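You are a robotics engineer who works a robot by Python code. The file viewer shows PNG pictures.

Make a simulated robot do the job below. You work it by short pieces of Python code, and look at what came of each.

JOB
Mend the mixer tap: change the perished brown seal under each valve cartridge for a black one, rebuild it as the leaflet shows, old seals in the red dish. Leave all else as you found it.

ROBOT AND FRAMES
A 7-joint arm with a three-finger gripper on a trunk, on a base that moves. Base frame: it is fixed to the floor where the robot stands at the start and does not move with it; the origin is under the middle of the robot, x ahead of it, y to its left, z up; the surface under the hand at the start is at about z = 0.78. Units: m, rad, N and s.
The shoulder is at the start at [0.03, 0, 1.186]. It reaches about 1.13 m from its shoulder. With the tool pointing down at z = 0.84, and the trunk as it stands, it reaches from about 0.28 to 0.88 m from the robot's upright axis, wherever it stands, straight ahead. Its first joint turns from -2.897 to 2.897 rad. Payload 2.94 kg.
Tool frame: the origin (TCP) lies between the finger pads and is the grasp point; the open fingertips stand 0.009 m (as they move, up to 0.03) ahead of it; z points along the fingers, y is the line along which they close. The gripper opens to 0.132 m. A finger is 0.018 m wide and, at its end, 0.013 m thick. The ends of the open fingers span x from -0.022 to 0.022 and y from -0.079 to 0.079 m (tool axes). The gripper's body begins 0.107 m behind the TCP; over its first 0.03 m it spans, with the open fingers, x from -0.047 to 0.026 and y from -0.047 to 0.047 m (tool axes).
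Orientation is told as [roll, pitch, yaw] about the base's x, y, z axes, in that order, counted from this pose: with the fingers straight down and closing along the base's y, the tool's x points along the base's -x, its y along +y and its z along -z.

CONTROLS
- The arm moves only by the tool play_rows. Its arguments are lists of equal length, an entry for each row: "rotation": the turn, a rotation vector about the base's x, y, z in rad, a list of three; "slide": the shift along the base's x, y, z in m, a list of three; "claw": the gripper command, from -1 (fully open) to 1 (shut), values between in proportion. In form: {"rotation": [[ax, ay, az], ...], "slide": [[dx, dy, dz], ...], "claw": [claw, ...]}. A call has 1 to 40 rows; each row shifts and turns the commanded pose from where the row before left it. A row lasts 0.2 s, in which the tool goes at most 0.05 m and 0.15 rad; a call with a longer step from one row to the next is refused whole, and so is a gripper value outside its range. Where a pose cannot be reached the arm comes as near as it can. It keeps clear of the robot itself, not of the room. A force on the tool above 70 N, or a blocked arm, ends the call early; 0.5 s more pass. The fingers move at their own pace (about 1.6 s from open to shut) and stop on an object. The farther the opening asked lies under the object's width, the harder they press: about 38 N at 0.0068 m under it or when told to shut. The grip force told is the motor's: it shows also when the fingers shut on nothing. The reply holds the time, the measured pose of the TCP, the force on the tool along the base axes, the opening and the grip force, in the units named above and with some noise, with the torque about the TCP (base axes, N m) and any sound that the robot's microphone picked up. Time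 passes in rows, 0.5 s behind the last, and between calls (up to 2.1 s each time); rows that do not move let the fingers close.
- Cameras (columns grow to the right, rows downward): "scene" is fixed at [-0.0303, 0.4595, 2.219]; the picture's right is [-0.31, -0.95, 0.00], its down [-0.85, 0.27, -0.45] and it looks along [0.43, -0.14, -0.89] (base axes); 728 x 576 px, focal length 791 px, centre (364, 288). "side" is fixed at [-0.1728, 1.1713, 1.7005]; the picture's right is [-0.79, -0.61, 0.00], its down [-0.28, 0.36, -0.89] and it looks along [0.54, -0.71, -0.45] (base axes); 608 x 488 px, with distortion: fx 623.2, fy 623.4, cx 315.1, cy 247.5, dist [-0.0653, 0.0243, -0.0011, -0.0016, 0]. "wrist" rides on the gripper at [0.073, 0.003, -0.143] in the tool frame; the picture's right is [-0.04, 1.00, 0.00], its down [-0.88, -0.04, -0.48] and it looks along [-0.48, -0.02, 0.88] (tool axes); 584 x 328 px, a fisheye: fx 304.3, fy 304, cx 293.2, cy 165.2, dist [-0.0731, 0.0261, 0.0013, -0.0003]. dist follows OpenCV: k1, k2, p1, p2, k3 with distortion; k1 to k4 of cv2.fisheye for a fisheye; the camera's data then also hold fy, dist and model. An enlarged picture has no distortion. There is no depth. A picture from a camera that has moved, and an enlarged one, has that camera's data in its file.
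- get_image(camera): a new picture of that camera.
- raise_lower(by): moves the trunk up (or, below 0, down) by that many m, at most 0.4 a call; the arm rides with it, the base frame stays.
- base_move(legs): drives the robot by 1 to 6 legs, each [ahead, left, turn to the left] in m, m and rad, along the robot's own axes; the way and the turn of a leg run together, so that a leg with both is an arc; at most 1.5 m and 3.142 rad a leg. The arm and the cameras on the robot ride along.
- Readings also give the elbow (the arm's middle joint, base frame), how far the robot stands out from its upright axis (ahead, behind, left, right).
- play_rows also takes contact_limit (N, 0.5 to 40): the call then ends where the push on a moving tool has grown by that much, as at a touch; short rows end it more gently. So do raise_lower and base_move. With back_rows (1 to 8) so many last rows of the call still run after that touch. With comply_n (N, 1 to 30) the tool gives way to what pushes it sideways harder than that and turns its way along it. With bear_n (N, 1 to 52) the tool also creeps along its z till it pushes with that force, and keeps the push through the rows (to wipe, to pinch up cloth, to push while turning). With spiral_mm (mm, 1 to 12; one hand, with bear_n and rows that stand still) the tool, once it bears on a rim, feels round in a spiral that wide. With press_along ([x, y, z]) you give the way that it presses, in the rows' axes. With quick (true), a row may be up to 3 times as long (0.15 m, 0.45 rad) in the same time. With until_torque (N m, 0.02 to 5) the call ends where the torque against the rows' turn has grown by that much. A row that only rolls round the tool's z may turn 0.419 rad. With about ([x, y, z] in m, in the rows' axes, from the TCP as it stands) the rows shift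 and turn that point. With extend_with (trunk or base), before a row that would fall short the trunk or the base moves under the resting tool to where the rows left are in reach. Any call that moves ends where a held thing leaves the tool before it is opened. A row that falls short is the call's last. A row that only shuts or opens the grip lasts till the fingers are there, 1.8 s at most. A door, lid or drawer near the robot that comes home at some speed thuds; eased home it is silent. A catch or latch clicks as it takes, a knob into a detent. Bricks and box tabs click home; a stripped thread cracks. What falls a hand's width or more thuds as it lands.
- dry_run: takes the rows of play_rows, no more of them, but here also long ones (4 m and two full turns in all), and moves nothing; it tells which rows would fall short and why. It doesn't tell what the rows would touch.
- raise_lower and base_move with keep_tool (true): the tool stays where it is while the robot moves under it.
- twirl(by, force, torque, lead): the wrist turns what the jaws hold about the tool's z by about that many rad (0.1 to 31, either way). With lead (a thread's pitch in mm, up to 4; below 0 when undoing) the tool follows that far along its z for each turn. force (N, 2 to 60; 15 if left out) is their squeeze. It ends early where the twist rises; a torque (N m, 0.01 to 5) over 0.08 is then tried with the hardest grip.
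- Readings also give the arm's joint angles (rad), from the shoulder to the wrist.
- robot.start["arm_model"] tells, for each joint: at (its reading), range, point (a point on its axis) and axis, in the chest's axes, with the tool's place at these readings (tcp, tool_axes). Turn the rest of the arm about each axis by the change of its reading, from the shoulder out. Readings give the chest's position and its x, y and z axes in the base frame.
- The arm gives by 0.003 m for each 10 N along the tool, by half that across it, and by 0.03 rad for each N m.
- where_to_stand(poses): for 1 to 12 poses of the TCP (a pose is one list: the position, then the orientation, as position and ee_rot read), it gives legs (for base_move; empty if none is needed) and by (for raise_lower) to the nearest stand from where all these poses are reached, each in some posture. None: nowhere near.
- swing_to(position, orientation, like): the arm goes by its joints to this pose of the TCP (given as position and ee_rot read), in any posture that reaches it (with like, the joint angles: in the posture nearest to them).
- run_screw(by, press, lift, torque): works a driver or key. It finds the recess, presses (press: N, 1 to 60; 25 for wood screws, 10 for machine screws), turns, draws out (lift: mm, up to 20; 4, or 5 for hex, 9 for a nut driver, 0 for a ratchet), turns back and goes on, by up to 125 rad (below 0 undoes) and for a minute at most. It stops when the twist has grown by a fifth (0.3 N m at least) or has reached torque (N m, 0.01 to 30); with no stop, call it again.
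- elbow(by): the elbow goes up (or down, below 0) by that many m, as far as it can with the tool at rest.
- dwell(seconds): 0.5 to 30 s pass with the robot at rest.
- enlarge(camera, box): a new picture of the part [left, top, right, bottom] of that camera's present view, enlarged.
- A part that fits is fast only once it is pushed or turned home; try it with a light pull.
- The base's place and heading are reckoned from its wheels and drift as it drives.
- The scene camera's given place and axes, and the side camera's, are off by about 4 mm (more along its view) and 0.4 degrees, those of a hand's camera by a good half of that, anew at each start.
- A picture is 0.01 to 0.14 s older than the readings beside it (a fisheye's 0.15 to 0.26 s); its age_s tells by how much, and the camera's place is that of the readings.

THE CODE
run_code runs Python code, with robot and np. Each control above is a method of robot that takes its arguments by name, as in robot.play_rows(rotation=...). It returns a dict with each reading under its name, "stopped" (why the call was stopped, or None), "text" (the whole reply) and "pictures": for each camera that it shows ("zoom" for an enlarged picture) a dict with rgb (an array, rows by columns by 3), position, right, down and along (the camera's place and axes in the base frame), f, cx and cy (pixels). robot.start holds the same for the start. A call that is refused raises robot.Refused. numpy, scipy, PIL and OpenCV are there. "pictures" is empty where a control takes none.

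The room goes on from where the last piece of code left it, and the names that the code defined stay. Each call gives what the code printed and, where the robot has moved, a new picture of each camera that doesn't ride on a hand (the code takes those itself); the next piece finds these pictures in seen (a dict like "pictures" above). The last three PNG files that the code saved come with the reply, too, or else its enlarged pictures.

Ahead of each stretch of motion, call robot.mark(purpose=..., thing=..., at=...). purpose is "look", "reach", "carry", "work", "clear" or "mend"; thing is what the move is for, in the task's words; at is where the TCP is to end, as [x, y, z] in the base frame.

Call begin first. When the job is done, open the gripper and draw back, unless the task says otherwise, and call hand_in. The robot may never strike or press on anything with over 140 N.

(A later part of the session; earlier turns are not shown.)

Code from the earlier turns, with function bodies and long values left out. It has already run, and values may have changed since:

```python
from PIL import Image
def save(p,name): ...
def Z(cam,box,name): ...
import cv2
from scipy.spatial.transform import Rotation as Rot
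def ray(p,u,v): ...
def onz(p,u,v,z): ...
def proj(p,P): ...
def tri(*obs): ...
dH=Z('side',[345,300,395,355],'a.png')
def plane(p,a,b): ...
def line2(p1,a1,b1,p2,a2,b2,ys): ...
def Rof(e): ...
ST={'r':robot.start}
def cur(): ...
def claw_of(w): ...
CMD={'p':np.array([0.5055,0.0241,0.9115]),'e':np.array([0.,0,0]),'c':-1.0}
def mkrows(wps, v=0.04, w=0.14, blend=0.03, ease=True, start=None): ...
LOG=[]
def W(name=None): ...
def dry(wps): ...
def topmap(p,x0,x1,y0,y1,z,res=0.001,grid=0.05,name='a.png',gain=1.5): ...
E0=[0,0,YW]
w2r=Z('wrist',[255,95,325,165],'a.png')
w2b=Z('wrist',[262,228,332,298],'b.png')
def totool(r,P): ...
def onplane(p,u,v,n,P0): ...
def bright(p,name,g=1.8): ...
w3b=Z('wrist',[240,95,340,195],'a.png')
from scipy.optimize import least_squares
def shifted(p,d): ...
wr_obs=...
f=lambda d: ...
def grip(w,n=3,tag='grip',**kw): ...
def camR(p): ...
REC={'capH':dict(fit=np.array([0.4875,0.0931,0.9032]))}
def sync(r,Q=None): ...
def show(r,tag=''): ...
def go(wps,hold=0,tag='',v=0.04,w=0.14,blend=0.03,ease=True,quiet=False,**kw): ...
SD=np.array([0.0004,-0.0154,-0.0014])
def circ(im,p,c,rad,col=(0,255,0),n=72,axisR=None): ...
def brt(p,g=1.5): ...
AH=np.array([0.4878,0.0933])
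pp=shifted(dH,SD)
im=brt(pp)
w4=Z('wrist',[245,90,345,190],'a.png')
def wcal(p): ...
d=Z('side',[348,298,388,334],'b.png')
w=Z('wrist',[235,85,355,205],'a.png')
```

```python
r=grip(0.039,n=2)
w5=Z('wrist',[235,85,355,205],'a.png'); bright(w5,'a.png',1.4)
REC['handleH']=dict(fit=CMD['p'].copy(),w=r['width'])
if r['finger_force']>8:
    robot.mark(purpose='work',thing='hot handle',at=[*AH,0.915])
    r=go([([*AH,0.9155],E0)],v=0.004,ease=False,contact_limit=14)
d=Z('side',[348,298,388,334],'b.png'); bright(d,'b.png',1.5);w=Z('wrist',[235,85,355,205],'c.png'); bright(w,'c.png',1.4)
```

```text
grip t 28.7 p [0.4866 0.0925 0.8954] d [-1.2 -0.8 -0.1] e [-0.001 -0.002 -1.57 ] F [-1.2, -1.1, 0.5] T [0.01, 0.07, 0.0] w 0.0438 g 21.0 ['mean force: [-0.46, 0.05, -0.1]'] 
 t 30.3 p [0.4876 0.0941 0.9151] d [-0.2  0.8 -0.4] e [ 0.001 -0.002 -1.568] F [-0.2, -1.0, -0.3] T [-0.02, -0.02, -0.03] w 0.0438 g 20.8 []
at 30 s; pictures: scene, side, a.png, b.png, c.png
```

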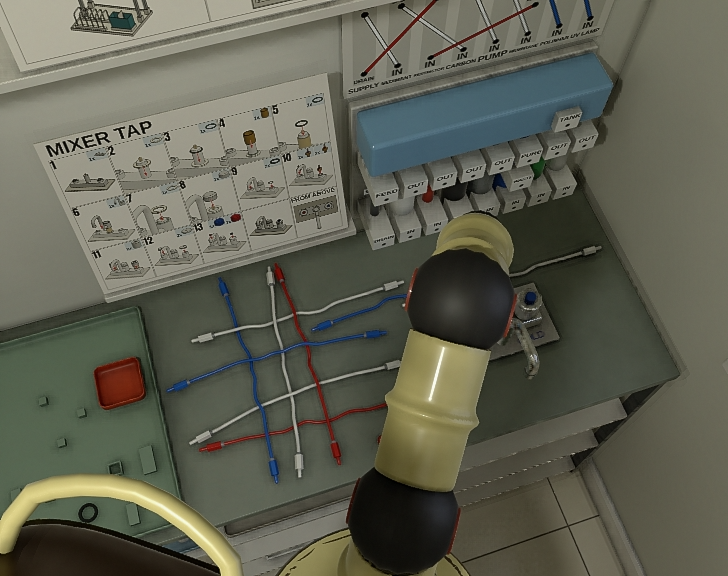

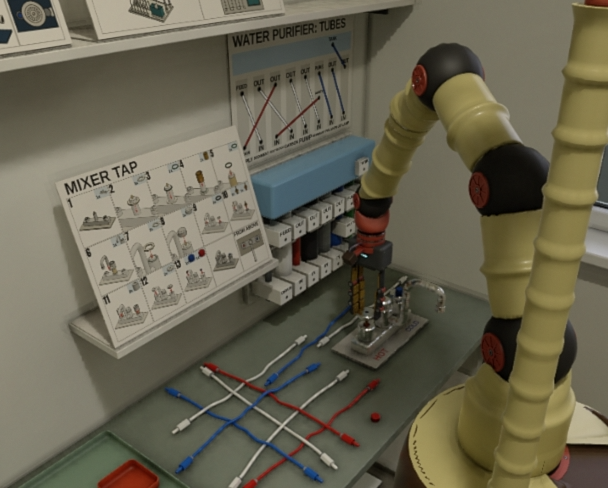

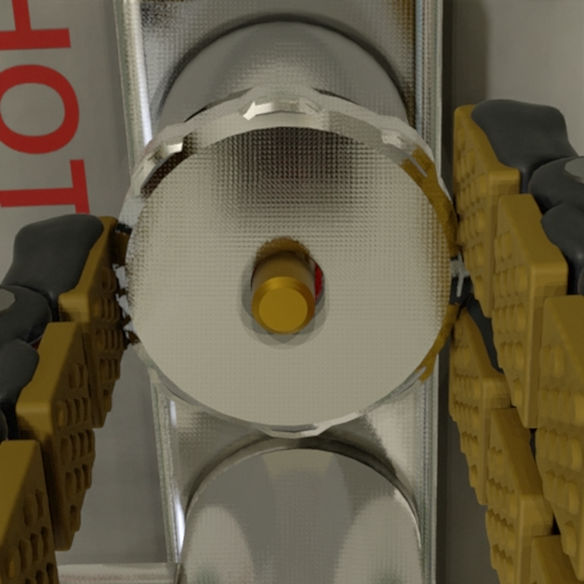

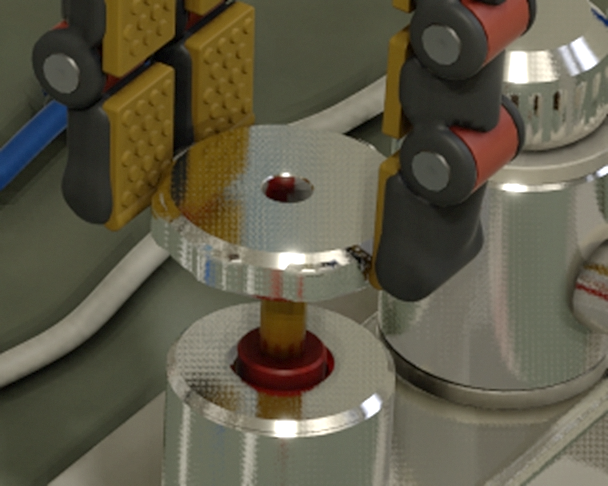

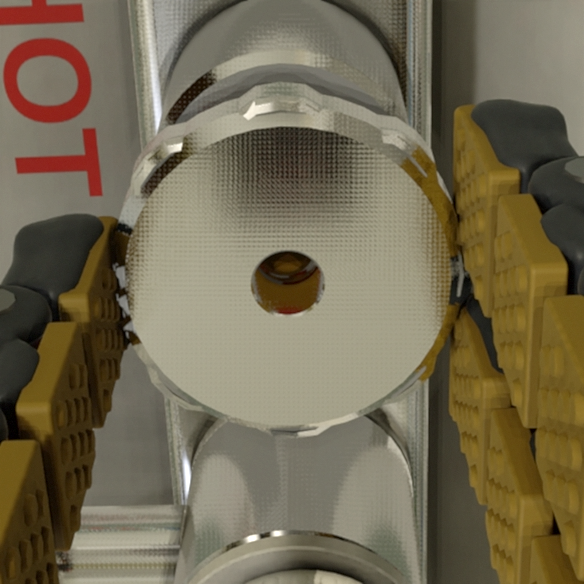

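```python
REC['handleH']['fit']=np.array([0.4873,0.0933,0.8955]); REC['handleH']['pic']=w
def setdown(name,thing,xy,zc,via,wopen,E=None):
    E=E0 if E is None else E
    robot.mark(purpose='carry',thing=thing,at=[*xy,zc])
    go(via+[([*xy,zc+0.006],E)],blend=0.03,tag='carry')
    r=go([([*xy,zc-0.006],E)],v=0.002,ease=False,contact_limit=2.0,tag='touch')
    REC[name]['spot']=CMD['p'].copy(); REC[name]['E']=np.array(CMD['e'])
    if not r['stopped']: print('NO TOUCH'); return False
    robot.mark(purpose='clear',thing=thing,at=[*xy,zc+0.06])
    grip(wopen,n=1,tag='open'); return True
xy=[0.335,0.225]
ok=setdown('handleH','hot handle',xy,0.8095,[([*AH,0.945],E0),([*xy,0.90],E0)],0.056)
w=Z('wrist',[235,85,355,205],'c.png'); bright(w,'c.png',1.4); REC['handleH']['picspot']=w
if ok:
    robot.mark(purpose='reach',thing='hot shroud',at=[*AH,0.86])
    r=go([([*xy,0.87],E0),([*AH,0.955],E0),([*AH,0.92],E0)],blend=0.03,hold=1)
    w6=Z('wrist',[245,80,345,180],'a.png'); bright(w6,'a.png',1.4); d6=Z('side',[345,300,395,355],'b.png'); bright(d6,'b.png',1.5)
```

```text
carry t 33.0 p [0.3369 0.2239 0.8168] d [ 1.9 -1.1  1.3] e [-0.001 -0.002 -1.57 ] F [-0.5, -0.3, 0.8] T [0.02, 0.04, 0.0] w 0.0438 g 21.0 [] 
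touch t 34.0 p [0.3369 0.2235 0.8169] d [ 1.9 -1.5  0.5] e [-0.001 -0.002 -1.568] F [0.3, -0.4, -0.8] T [0.04, 0.0, -0.01] w 0.0438 g 20.6 [] STOP stopped in row 2: the force on the tool changed by as much as was asked; the commanded pose now lies on the row's line, as far along as the tool got
open t 35.0 p [0.337  0.2241 0.8165] d [ 2.  -0.9  0.1] e [-0.001 -0.002 -1.568] F [-0.5, -0.9, 0.5] T [0.0, -0.02, 0.01] w 0.0559 g 0.1 ['mean force: [-0.02, -0.1, 0.09]'] 
 t 37.2 p [0.49   0.0917 0.9195] d [ 2.2 -1.6 -0.5] e [-0.001  0.    -1.57 ] F [-0.4, 0.0, 0.3] T [0.01, 0.01, 0.01] w 0.0559 g 0.0 []
at 37 s; pictures: scene, side, c.png, a.png, b.png
```

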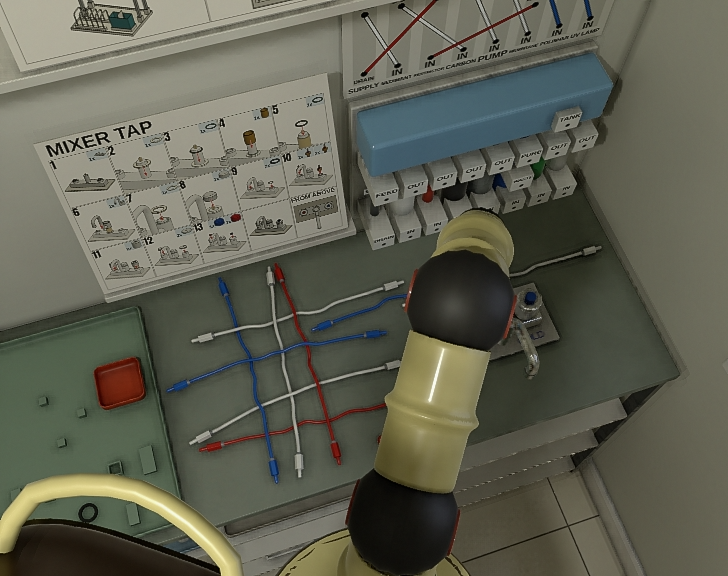

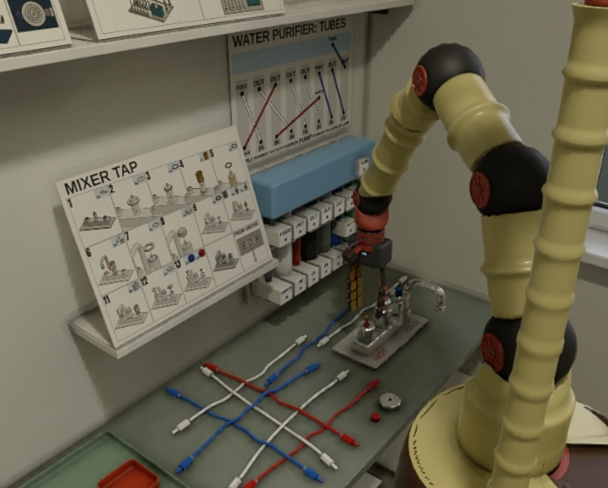

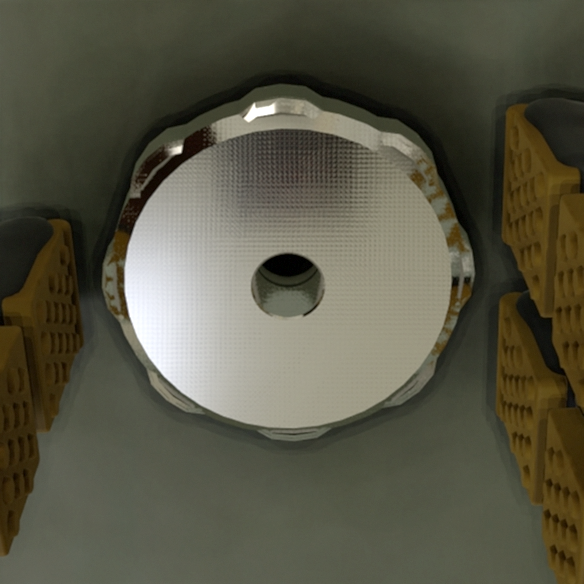

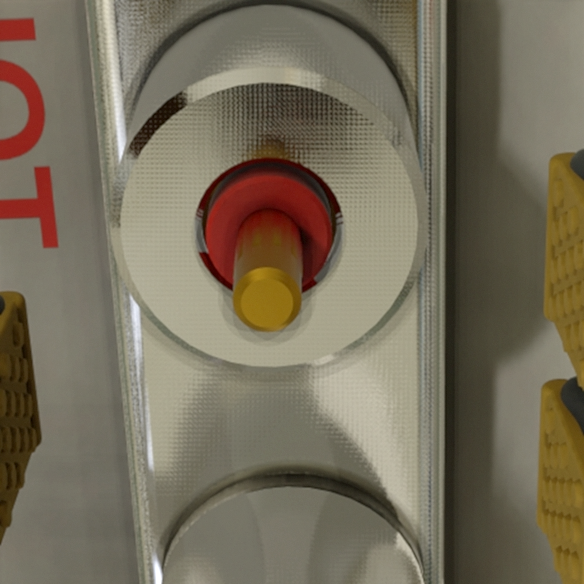

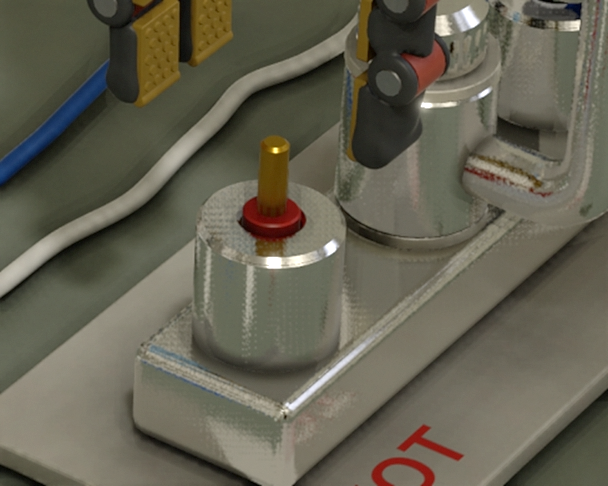

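```python
def camtcp(p,E=None):
    Rt=camR(p)@Rot.from_rotvec([-0.379,-0.399,1.5775]).as_matrix().T
    return p['position']-Rt@np.array([0.073,0.0035,-0.1455])
print('stem',onz(wcal(w6),267,300,0.881),'shroud',onz(wcal(w6),269,224,0.857),'tcp',camtcp(w6))
print('w5 stem',onz(wcal(w5),284,310,0.881),camtcp(w5))
print('side stem',onplane(shifted(d6,SD),274,143,[1,0,0],[0.488,0,0]),'collar',onplane(shifted(d6,SD),272,211,[1,0,0],[0.488,0,0]))
r=go([([*AH,0.862],E0,claw_of(0.052))],v=0.02,hold=1)
r=grip(0.036,n=2)
w=Z('wrist',[235,85,355,225],'a.png'); bright(w,'a.png',1.4); REC['shroudH']=dict(fit=CMD['p'].copy(),w=r['width'],pic=w)
if r['finger_force']>8:
    robot.mark(purpose='work',thing='hot shroud',at=[*AH,0.89])
    r=go([([*AH,0.882],E0)],v=0.004,ease=False,contact_limit=14)
d=Z('side',[345,300,395,355],'b.png'); bright(d,'b.png',1.5)
```

```text
stem [0.4884 0.0958 0.881 ] shroud [0.4885 0.0964 0.857 ] tcp [0.49   0.0923 0.9171]
w5 stem [0.4898 0.0954 0.881 ] [0.4896 0.0939 0.8948]
side stem [0.488  0.093  0.8801] collar [0.488  0.0925 0.8578]
 t 38.7 p [0.4886 0.0926 0.8623] d [ 0.8 -0.7  0.3] e [ 0.     0.002 -1.571] F [0.1, -0.6, 1.6] T [-0.03, 0.02, -0.02] w 0.0526 g 0.0 [] 
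grip t 40.1 p [0.4887 0.0921 0.8626] d [ 0.9 -1.2  0.6] e [ 0.     0.002 -1.571] F [-1.2, -0.6, 2.0] T [0.01, -0.02, 0.01] w 0.0405 g 17.7 ['mean force: [-0.34, -0.38, 0.46]'] 
 t 41.8 p [0.4899 0.0911 0.8807] d [ 2.1 -2.2 -1.3] e [-0.004  0.003 -1.57 ] F [-1.9, -0.9, -2.0] T [-0.01, 0.1, 0.03] w 0.0405 g 18.6 []
at 42 s; pictures: scene, side, a.png, b.png
```

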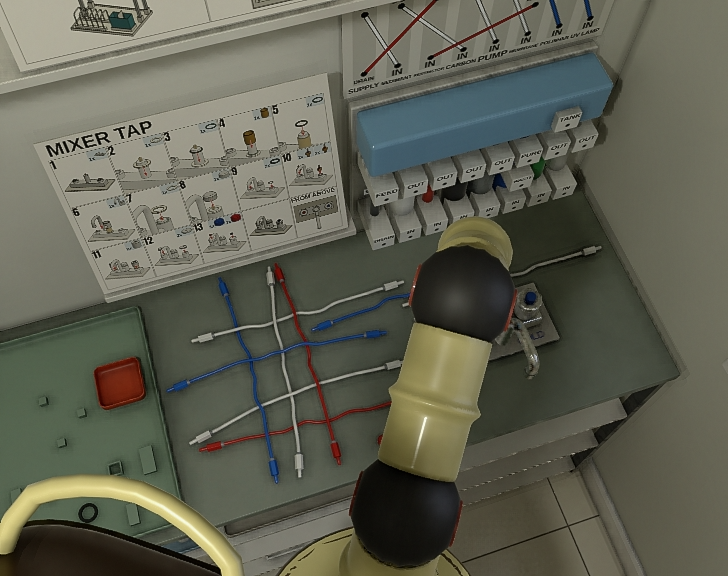

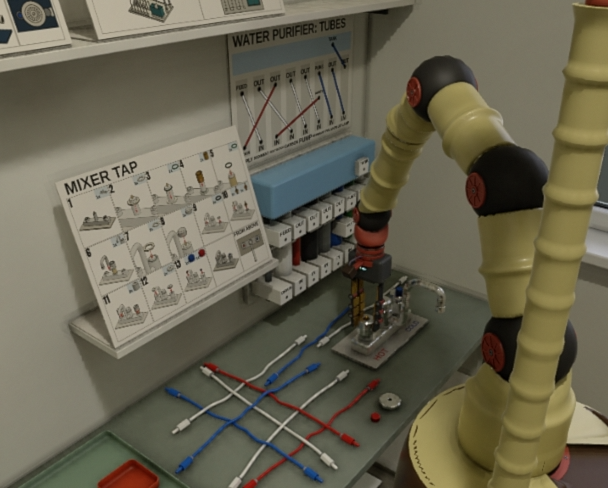

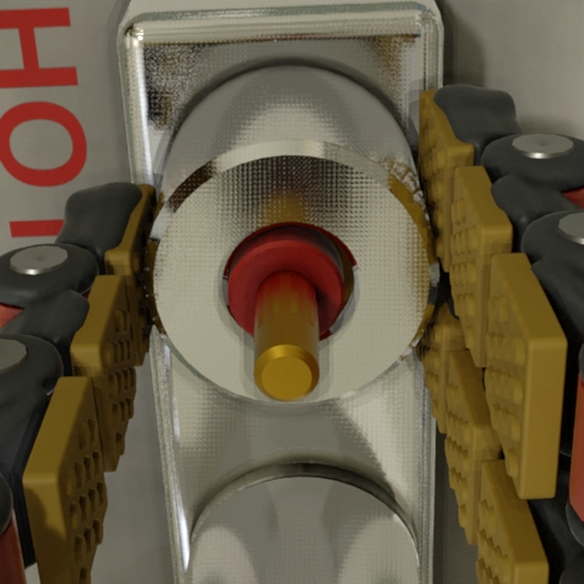

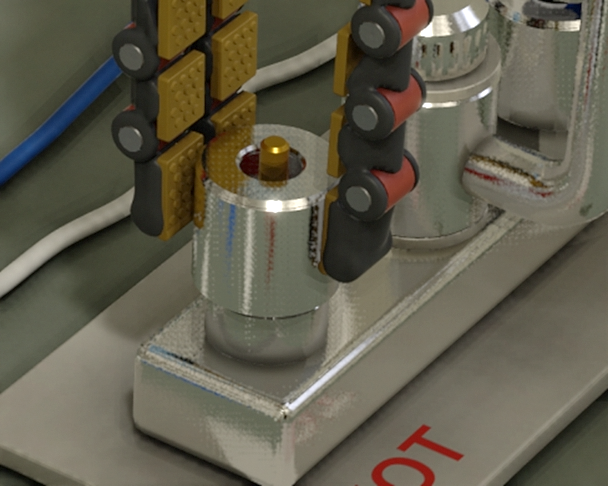

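```python
def setdown(name,thing,xy,zc,via,wopen,E=None,up=0.007,dn=0.008):
    E=E0 if E is None else E
    robot.mark(purpose='carry',thing=thing,at=[*xy,zc])
    r=go(via+[([*xy,zc+up],E)],blend=0.025,tag='carry')
    if r['stopped']: return False
    r=go([([*xy,zc-dn],E)],v=0.0025,ease=False,contact_limit=2.5,tag='touch')
    REC[name]['spot']=CMD['p'].copy(); REC[name]['E']=np.array(CMD['e']); REC[name]['spotm']=np.array(r['position'])
    if not r['stopped']: print('NO TOUCH'); return False
    robot.mark(purpose='clear',thing=thing,at=[*xy,zc+0.06])
    grip(wopen,n=1,tag='open'); return True
A1=AH+[-0.0012,0.001]
r=go([([*A1,0.935],E0)],v=0.02,contact_limit=14)
xy=[0.335,0.162]
ok=(not r['stopped']) and setdown('shroudH','hot shroud',xy,0.824,[([*A1,0.965],E0),([*xy,0.92],E0)],0.053)
w=Z('wrist',[235,85,355,225],'c.png'); bright(w,'c.png',1.4); REC['shroudH']['picspot']=w
if ok:
    robot.mark(purpose='reach',thing='hot cartridge',at=[*AH,0.86])
    r=go([([*xy,0.90],E0),([*AH,0.96],E0),([*AH,0.92],E0)],blend=0.03,hold=1)
    w7=Z('wrist',[245,75,345,175],'a.png'); bright(w7,'a.png',1.4); d7=Z('side',[345,305,390,350],'b.png'); bright(d7,'b.png',1.5)
```

```text
t 44.4 p [0.487  0.0938 0.9351] d [ 0.4 -0.5  0.1] e [-0.001  0.002 -1.572] F [-0.2, -0.1, -0.5] T [-0.03, 0.02, -0.02] w 0.0405 g 18.1 [] 
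carry t 46.5 p [0.3374 0.1623 0.8301] d [ 2.4  0.3 -0.9] e [-0.001  0.004 -1.572] F [0.4, 0.4, -0.4] T [0.01, 0.0, 0.0] w 0.0405 g 18.4 [] 
touch t 48.2 p [0.3364 0.16   0.8221] d [ 1.4 -2.   0. ] e [-0.001  0.004 -1.572] F [0.5, -0.1, -0.9] T [-0.03, 0.03, 0.01] w 0.0405 g 17.8 [] STOP stopped in row 6: the force on the tool changed by as much as was asked; the commanded pose now lies on the row's line, as far along as the tool got
open t 49.1 p [0.3366 0.162  0.822 ] d [ 1.6  0.  -0.1] e [-0.003  0.004 -1.572] F [-0.1, 0.2, -0.5] T [-0.01, 0.0, 0.02] w 0.0534 g 0.0 ['mean force: [0.22, -0.12, -0.02]'] 
 t 51.3 p [0.4898 0.0934 0.9197] d [ 2.   0.1 -0.3] e [-0.003  0.004 -1.57 ] F [-0.3, -0.7, -0.3] T [0.02, 0.01, -0.01] w 0.0534 g 0.0 []
at 51 s; pictures: scene, side, c.png, a.png, b.png
```

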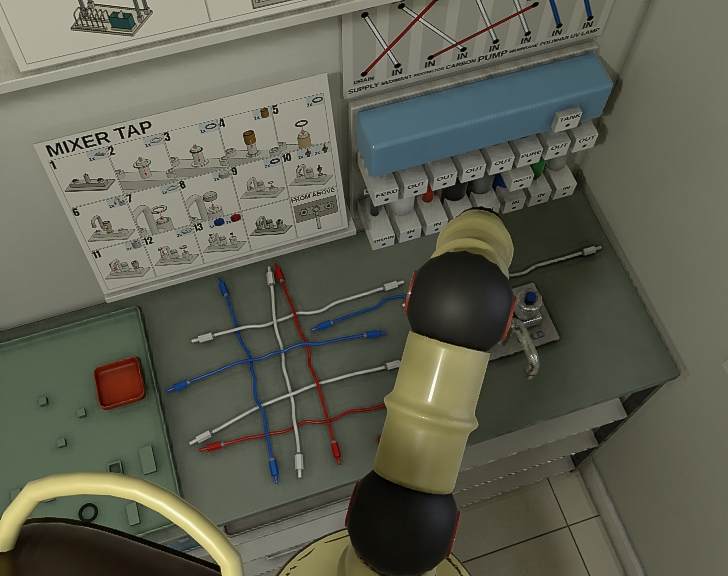

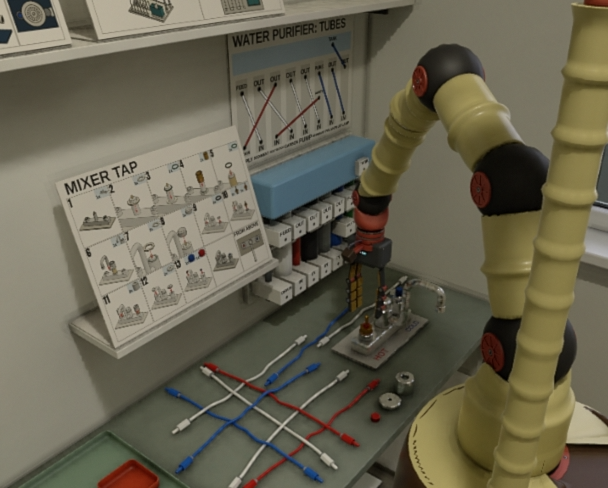

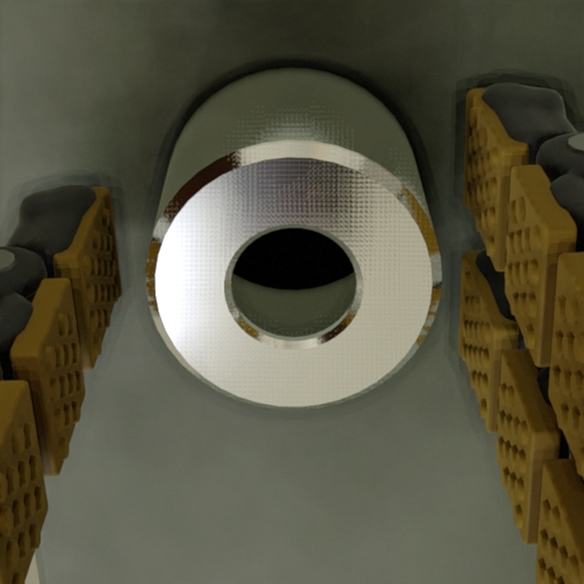

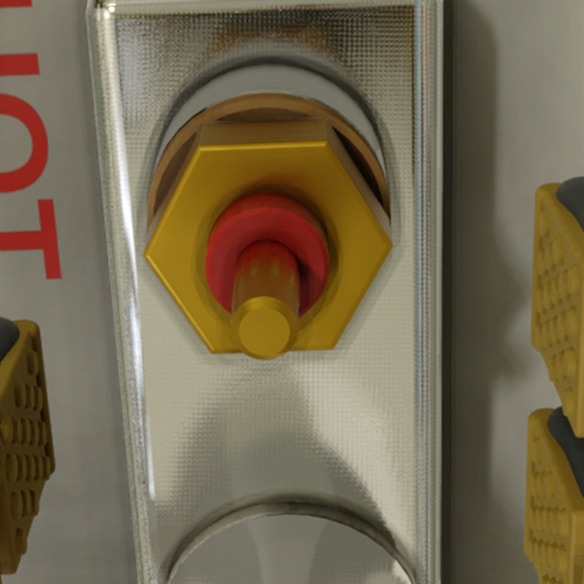

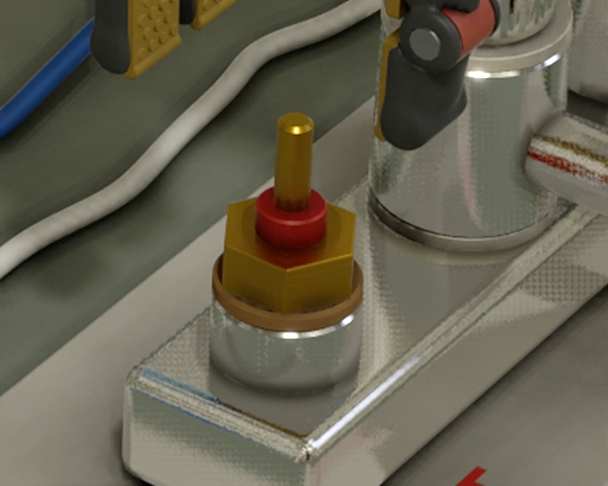

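```python
def hexpts(c,z,R,a0): return [np.array([c[0]+R*np.cos(a0+k*np.pi/3),c[1]+R*np.sin(a0+k*np.pi/3),z]) for k in range(6)]
pw=wcal(w7); ps=shifted(d7,SD)
# hex top corners (outer, at chamfer) in wrist picture, order by base angle 0,60,..
hw_obs=[(392,244),(330,139),(198,145),(145,258),(210,353),(337,349)]
def f(x):
    H=hexpts(x[:2],x[2],x[3],x[4]); res=[proj(pw,h)-o for h,o in zip(H,hw_obs)]
    res.append(proj(pw,[x[0],x[1],0.881])-(264,330))
    return np.concatenate(res)
s=least_squares(f,[0.488,0.094,0.85,0.0173,0]); print(s.x,np.round(s.fun,1),camtcp(w7))
im=brt(ps); A=np.array([0.488,0.0930])
for z,rad in [(0.8805,0.003),(0.858,0.0085),(0.8365,0.018),(0.8325,0.018),(0.819,0.018)]: circ(im,ps,[*A,z],rad)
for z in (0.8495,0.8365):
    for h in hexpts(A,z,0.0173,0): q=proj(ps,h); cv2.circle(im,(int(q[0]),int(q[1])),2,(0,255,255),-1)
Image.fromarray(im[80:440,140:440]).resize((900,1080),Image.LANCZOS).save('a.png')
```

```text
[0.4882 0.0959 0.8534 0.0162 0.0037] [ 2.2  0.6 -2.4  0.7 -0.   0.5 -2.1 -2.4  2.7  0.8 -2.4 -0.3  1.8  0.1] [0.49   0.0929 0.9185]
at 51 s; pictures: a.png
```

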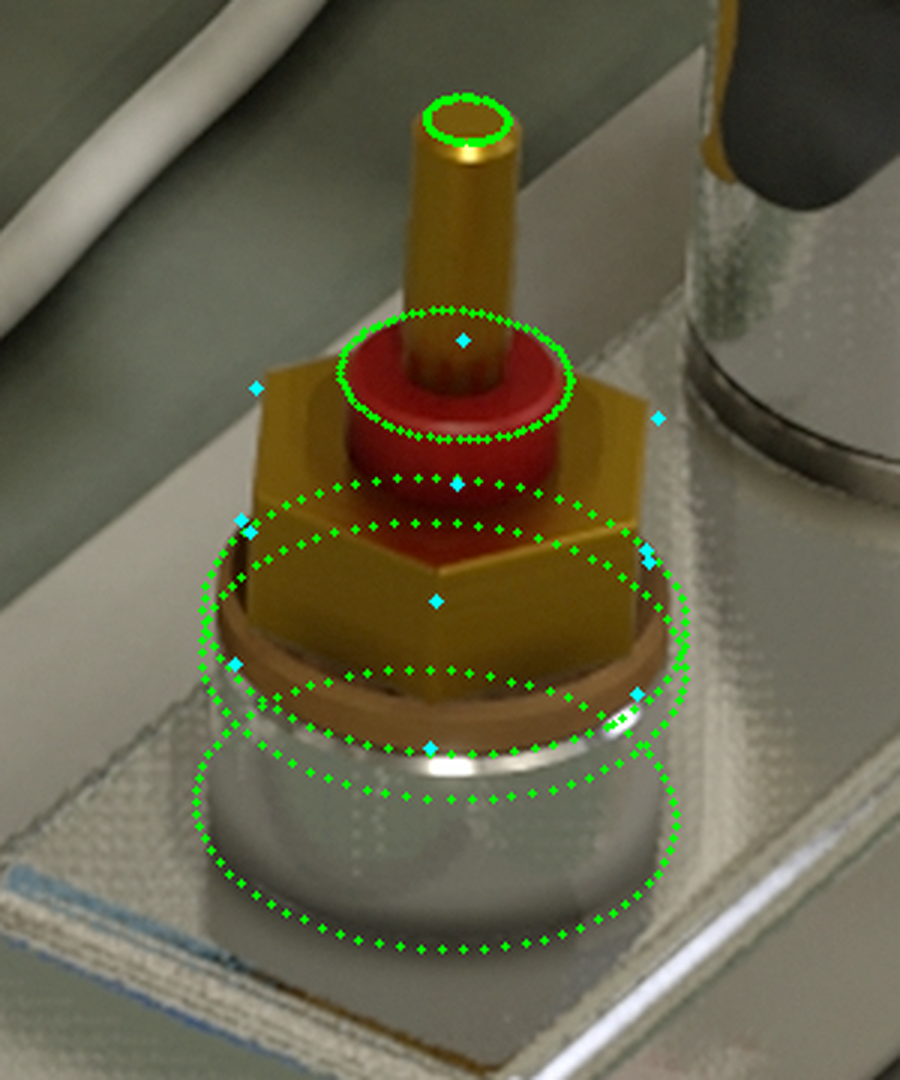

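```python
RC=Rot.from_rotvec([-0.379,-0.399,1.5775]).as_matrix()
def toolpic(p,P=None,E=None,c=None):
    c=CAM if c is None else c
    P=CMD['p'] if P is None else np.array(P,float); E=CMD['e'] if E is None else E
    Rt=Rof(E); q=dict(p); M=Rt@RC
    q['position']=P+Rt@c; q['right'],q['down'],q['along']=M[:,0],M[:,1],M[:,2]; return q
Rt=Rof([0,0,0])
f=lambda c: np.concatenate([proj(toolpic(w3b,[0,0,0],[0,0,0],c),Rt@np.array(a))-b for a,b in wr_obs])
s=least_squares(f,[0.073,0.003,-0.143]); CAM=s.x; print(CAM,np.round(s.fun,1))
for nm,p,P,uv,z in [('cap',w3b,[0.4876,0.0903,0.9105],(319,254),0.8856),('w2',w2r,[0.4918,0.1077,0.955],(277,326),0.8856),('w4',w4,[0.489,0.0912,0.925],(272,236),0.8805),('w5',w5,[0.4868,0.0925,0.8953],(284,310),0.8805),('w6',w6,[0.49,0.0917,0.9197],(267,300),0.8805),('w7',w7,[0.4898,0.0934,0.9197],(264,330),0.8805)]:
    Q=onz(toolpic(p,P,E0),*uv,z); print(nm,Q,'rel',(Q-P)[:2])
print(onz(toolpic(w2b,[0.4918,0.1077,0.955],E0),278,336,0.8856))
```

```text
[ 0.075   0.0029 -0.1438] [-0.3 -1.2 -0.3 -0.4 -0.3 -0.8  0.6  1.2  0.2  1.3]
cap [0.4879 0.0936 0.8856] rel [0.0003 0.0033]
w2 [0.4864 0.0952 0.8856] rel [-0.0054 -0.0125]
w4 [0.4873 0.0924 0.8805] rel [-0.0017  0.0012]
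w5 [0.4863 0.0939 0.8805] rel [-0.0005  0.0014]
w6 [0.4878 0.0944 0.8805] rel [-0.0022  0.0027]
w7 [0.4872 0.0961 0.8805] rel [-0.0026  0.0027]
[ 0.4862 -0.0564  0.8856]
at 51 s; pictures: none, as the robot has not moved
```

```python
def rel(p,u,v,z):
    return (onz(toolpic(p),u,v,z)-CMD['p'])
print(onz(toolpic(REC['shroudH']['pic'],[0,0,0.8623],E0),287,377,0.8805))
E1=[0,0,np.radians(-120)]
robot.mark(purpose='reach',thing='hot cartridge',at=[0.487,0.0945,0.871])
r=go([([0.4862,0.0952,0.895],E1,claw_of(0.042)),([0.4862,0.0952,0.8712],E1,claw_of(0.04))],v=0.015,hold=1,blend=0.01)
w8=Z('wrist',[240,95,350,205],'a.png'); bright(w8,'a.png',1.4); d8=Z('side',[345,305,390,350],'b.png'); bright(d8,'b.png',1.5)
```

```text
[-0.0002  0.002   0.8805]
 t 53.9 p [0.4877 0.0944 0.8708] d [ 1.5 -0.8 -0.4] e [-0.003 -0.002 -2.094] F [0.4, 0.9, 0.6] T [0.0, 0.01, 0.01] w 0.0404 g 0.1 []
at 54 s; pictures: scene, side, a.png, b.png
```

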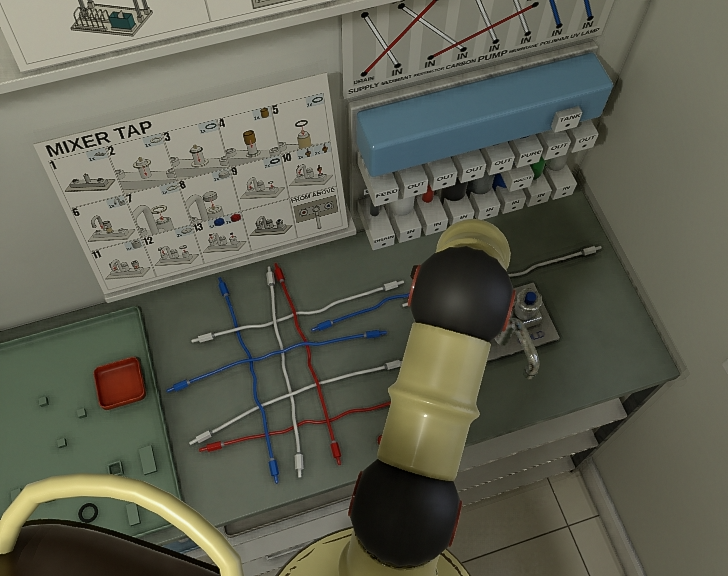

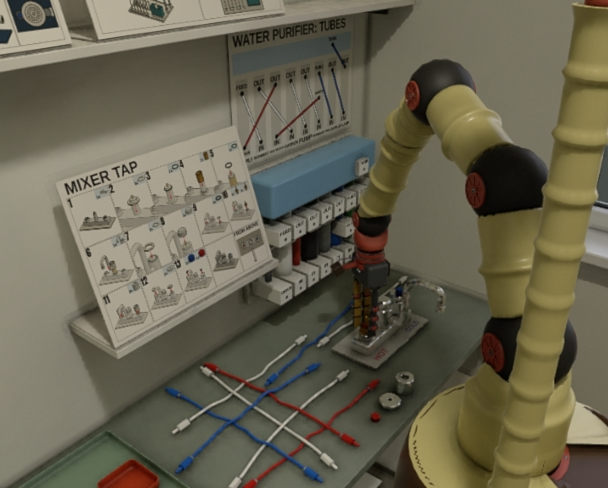

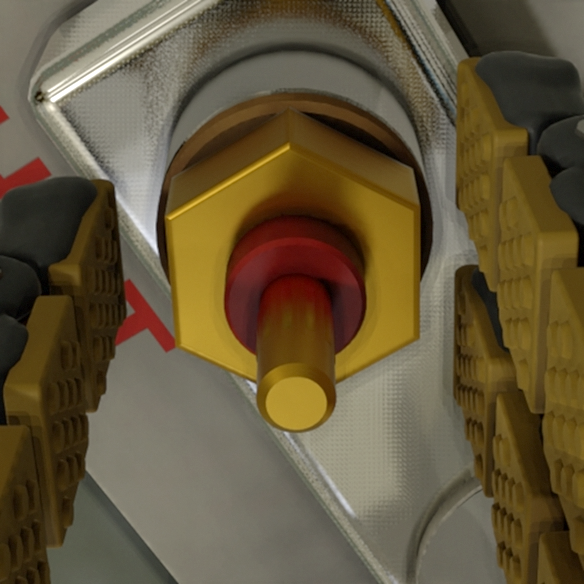

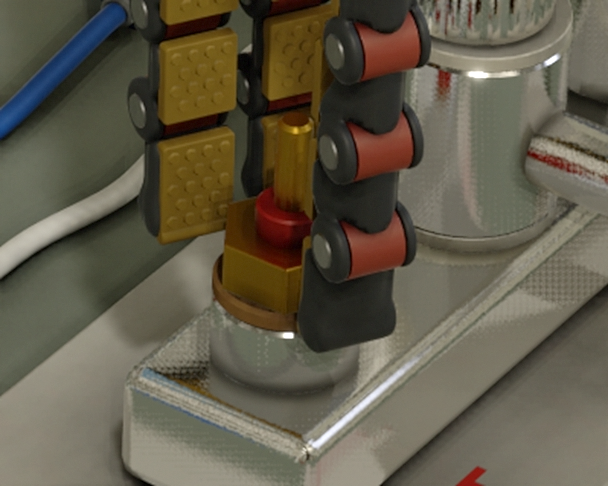

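```python
pw=toolpic(w8)
obs=[((290,143),60),((167,216),120),((177,346),180),((419,338),300),((417,209),0)]
def f(x):
    res=[proj(pw,[x[0]+x[3]*np.cos(np.radians(a)+x[4]),x[1]+x[3]*np.sin(np.radians(a)+x[4]),x[2]])-o for o,a in obs]
    res.append(proj(pw,[x[0],x[1],x[2]+0.029])-(296,404)); return np.concatenate(res)
s=least_squares(f,[0.488,0.094,0.85,0.0162,0]); print(s.x,np.round(s.fun,1),'rel',s.x[:2]-CMD['p'][:2], 'stem rel',rel(w8,296,404,0.8805))
r=grip(0.02,n=3)
robot.mark(purpose='work',thing='hot cartridge',at=[0.4862,0.0952,0.875])
p0=CMD['p'].copy()
r=go([(p0+[0,0,0.008],E1)],v=0.002,ease=False,contact_limit=14)
w=Z('wrist',[240,95,350,205],'a.png'); bright(w,'a.png',1.4); d=Z('side',[345,305,390,350],'b.png'); bright(d,'b.png',1.5)
```

```text
[ 0.4873  0.0956  0.8542  0.0161 -0.0059] [-0.2  0.4 -0.2  0.7 -0.2 -0.3 -1.2 -0.1  1.4 -0.8  0.3 -0. ] rel [0.0011 0.0004] stem rel [ 0.0003 -0.0009  0.0093]
grip t 55.7 p [0.4881 0.0944 0.8709] d [ 1.9 -0.8 -0.3] e [-0.001  0.001 -2.093] F [3.6, 1.3, 0.0] T [-0.03, -0.05, 0.02] w 0.0291 g 36.7 ['mean force: [1.72, -0.17, -0.18]'] 
 t 57.3 p [0.4879 0.0944 0.8709] d [ 1.7 -0.8  0. ] e [-0.001  0.001 -2.093] F [1.6, 1.8, -0.5] T [-0.08, 0.0, -0.02] w 0.0291 g 37.0 [] STOP stopped in row 5: the force on the tool changed by as much as was asked; the commanded pose now lies on the row's line, as far along as the tool got
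at 57 s; pictures: scene, side, a.png, b.png
```

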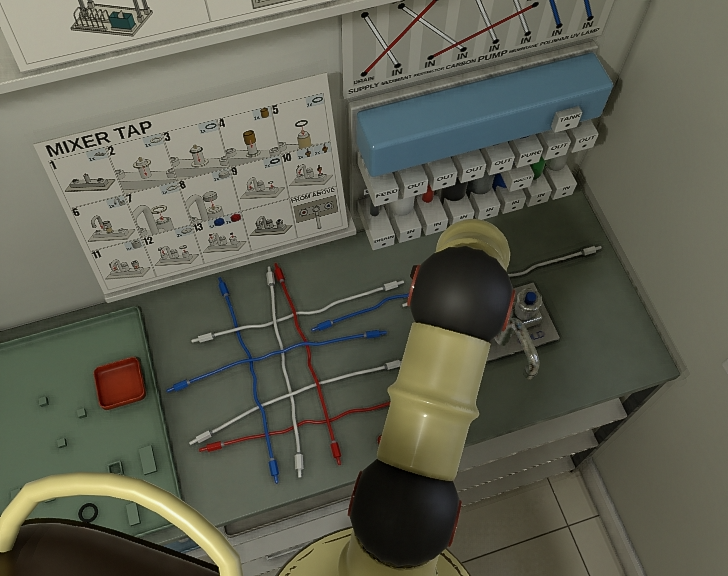

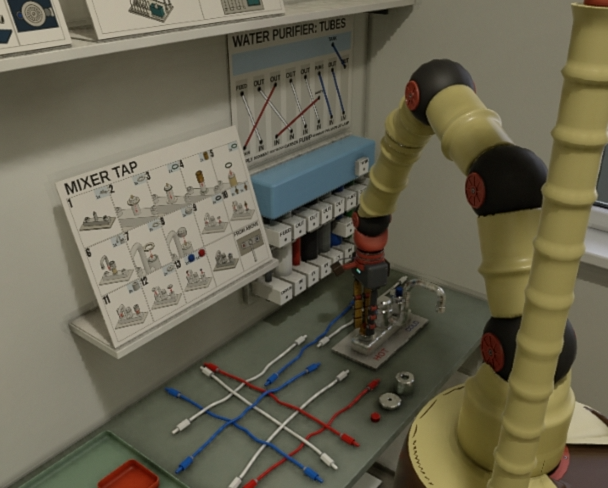

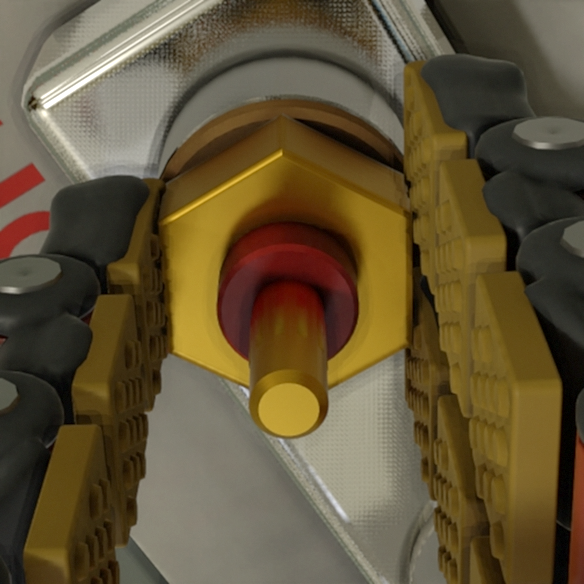

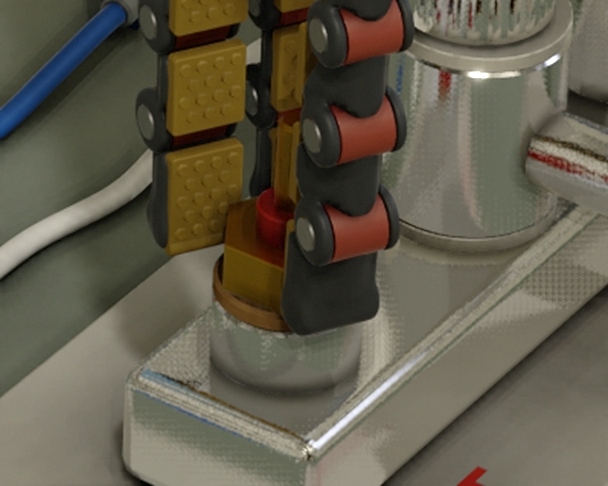

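```python
REC['cartH']=dict(fit=np.array([0.4866,0.0954,0.871]),fitm=np.array([0.488,0.0944,0.8709]),E0=E1,pic0=w)
robot.mark(purpose='work',thing='hot cartridge',at=[0.488,0.0944,0.876])
r=robot.twirl(by=-13,force=30,torque=1.5,lead=-2); ST['r']=r; print(r['text'])
w=Z('wrist',[240,95,350,205],'a.png'); bright(w,'a.png',1.4); d=Z('side',[345,305,390,350],'b.png'); bright(d,'b.png',1.5)
```

```text
time_s: 105.0
position: [0.4871, 0.0936, 0.875]
ee_rot: [-0.001, 0.003, 1.495]
wrist_force: [-0.3, -0.5, -0.8]
mean force: [-0.04, 0.09, -0.14]
ft_torque: [-0.02, -0.03, 0.02]
width: 0.0439
finger_force: 0.1
joint angles: [0.602, 0.429, 0.607, 1.532, -0.003, 0.565, -2.093]
elbow: [0.2707, 0.2438, 1.4712]
trunk travel left (down, up): [-0.253, 0.287]
robot x, y, heading: [-0.0094, 0.4162, 0.004]
stands out: [0.567, 0.292, 0.27, 0.418]
chest position: [-0.0084, 0.4158, 1.1888]
chest axes: [[1.0, -0.0007, -0.0043], [0.0007, 1.0, 0.0017], [0.0043, -0.0017, 1.0]]
fingers rolled: -13.003
strokes: 5
at 105 s; pictures: scene, side, a.png, b.png
```

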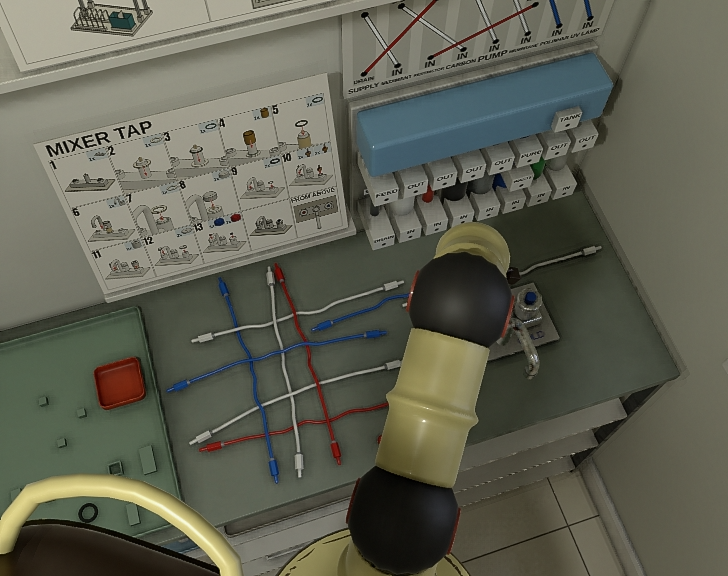

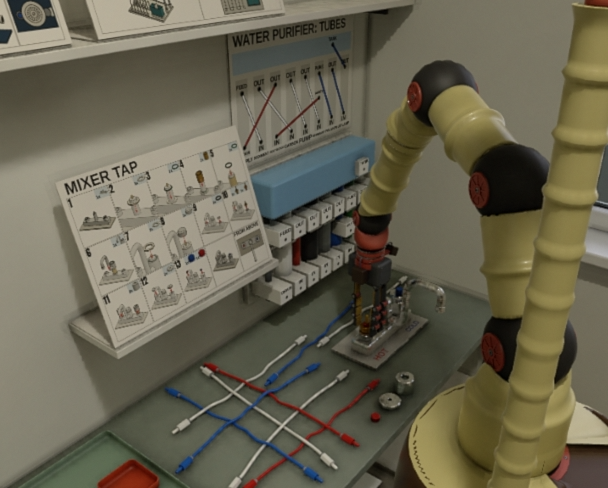

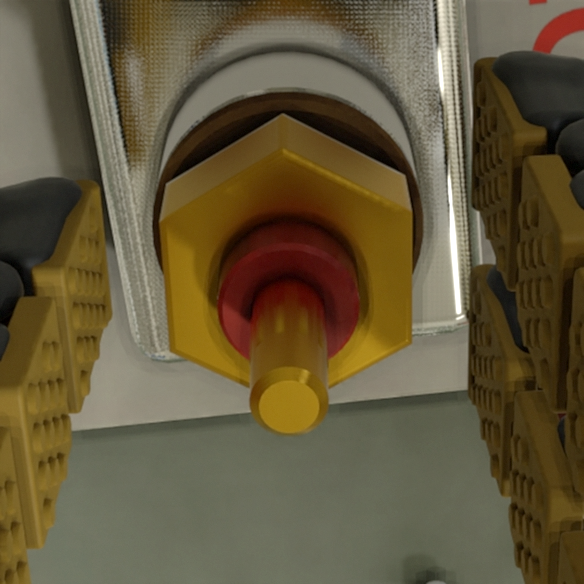

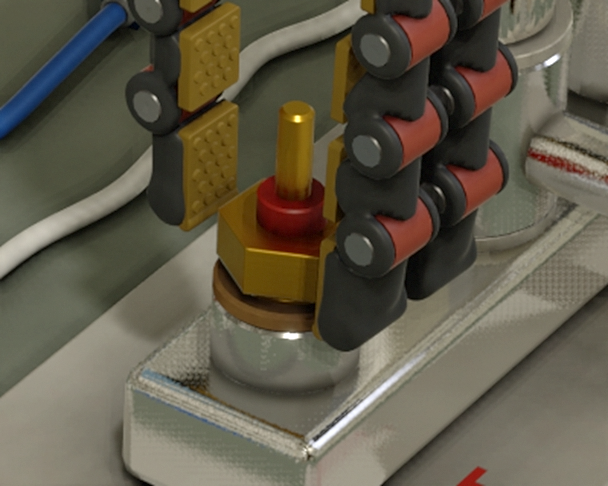

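```python
print(onplane(shifted(d,SD),295,108.5,[1,0,0],[0.488,0,0]),onplane(shifted(d7,SD),295,120,[1,0,0],[0.488,0,0]))
robot.mark(purpose='work',thing='hot cartridge',at=[0.4875,0.094,0.88])
r=robot.twirl(by=-16,force=30,lead=-1.5); ST['r']=r; print(r['text'])
w=Z('wrist',[240,95,350,205],'a.png'); bright(w,'a.png',1.4); d=Z('side',[345,305,390,350],'b.png'); bright(d,'b.png',1.5)
```

```text
[0.488  0.0932 0.8835] [0.488  0.093  0.8804]
time_s: 134.9
position: [0.4879, 0.0941, 0.8814]
ee_rot: [-0.005, -0.003, 2.018]
wrist_force: [-0.5, 1.5, -0.3]
ft_torque: [0.04, 0.02, -0.01]
width: 0.0285
finger_force: 38.1
joint angles: [0.606, 0.408, 0.623, 1.518, 0.014, 0.586, -2.635]
elbow: [0.2644, 0.2422, 1.4732]
trunk travel left (down, up): [-0.253, 0.287]
robot x, y, heading: [-0.0094, 0.4162, 0.004]
stands out: [0.567, 0.292, 0.27, 0.415]
chest position: [-0.0085, 0.4159, 1.1888]
chest axes: [[1.0, -0.0007, -0.0043], [0.0007, 1.0, 0.0017], [0.0043, -0.0017, 1.0]]
fingers rolled: -6.807
strokes: 3
stopped: it has come off its thread and is still held
at 135 s; pictures: scene, side, a.png, b.png
```

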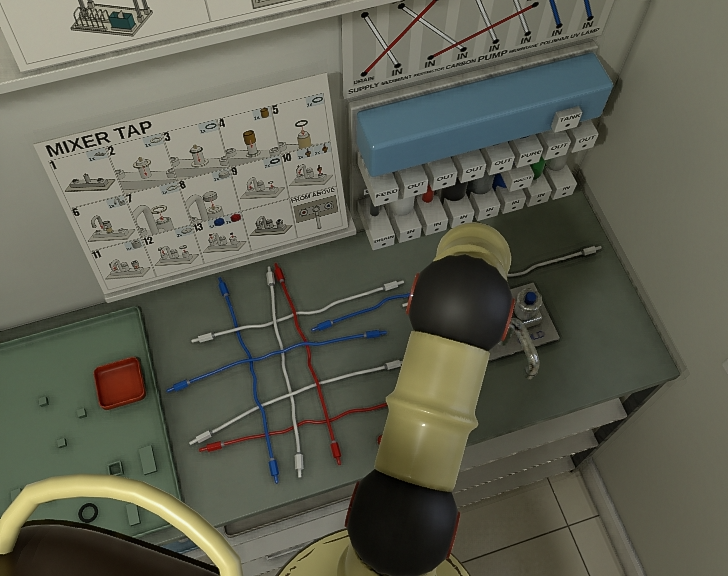

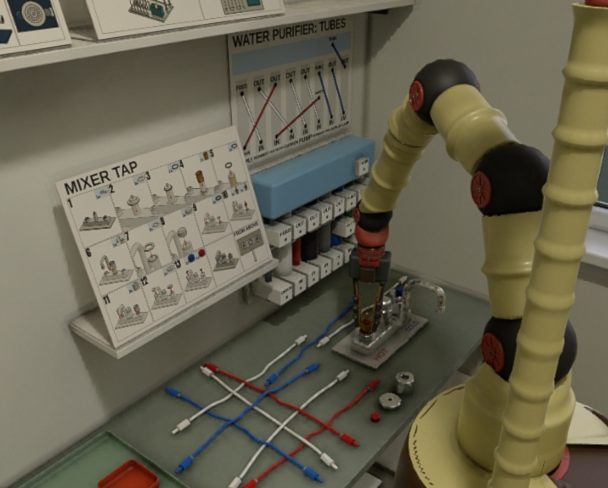

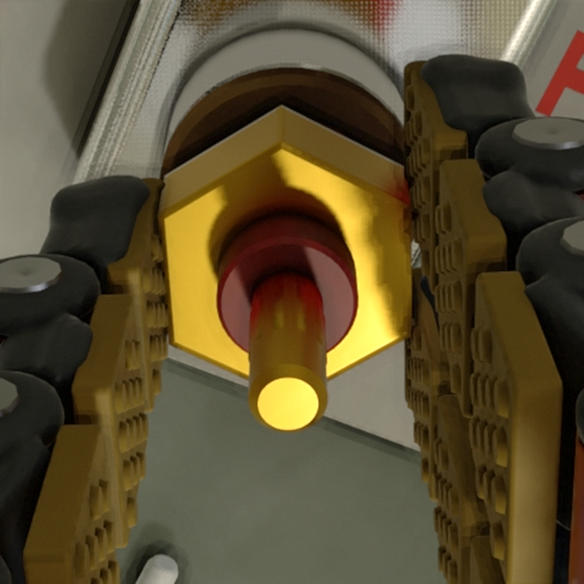

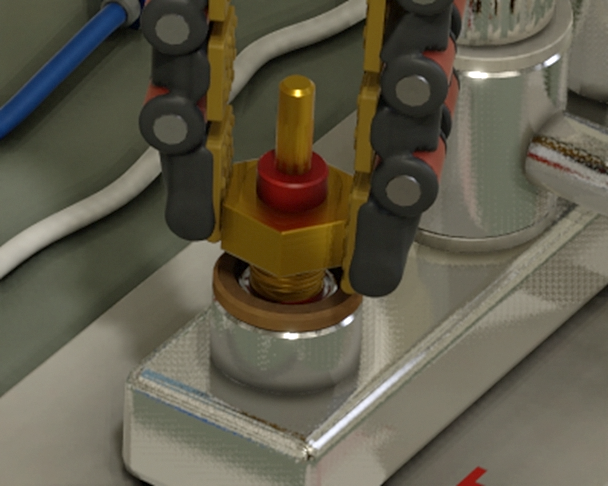

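```python
def resync(r):
    CMD['p']=np.array(r['position'],float); CMD['e']=np.array([0,0,r['ee_rot'][2]]); 
    CMD['tilt']=np.array(r['ee_rot'][:2])
resync(r); CMD['c']=claw_of(0.02); REC['cartH']['off']=np.array(r['position']); REC['cartH']['pic']=w
robot.mark(purpose='carry',thing='hot cartridge',at=[0.35,0.105,0.83])
r=go([(CMD['p']+[0,0,0.03],None)],v=0.008,contact_limit=12)
w=Z('wrist',[240,75,350,205],'a.png'); bright(w,'a.png',1.4); d9=Z('side',[345,295,390,350],'b.png'); bright(d9,'b.png',1.5)
```

```text
t 137.4 p [0.4864 0.0958 0.9119] d [-1.5  1.7  0.5] e [-0.006 -0.002  2.018] F [0.5, -0.4, -0.1] T [-0.03, 0.0, 0.0] w 0.0285 g 38.2 []
at 137 s; pictures: scene, side, a.png, b.png
```

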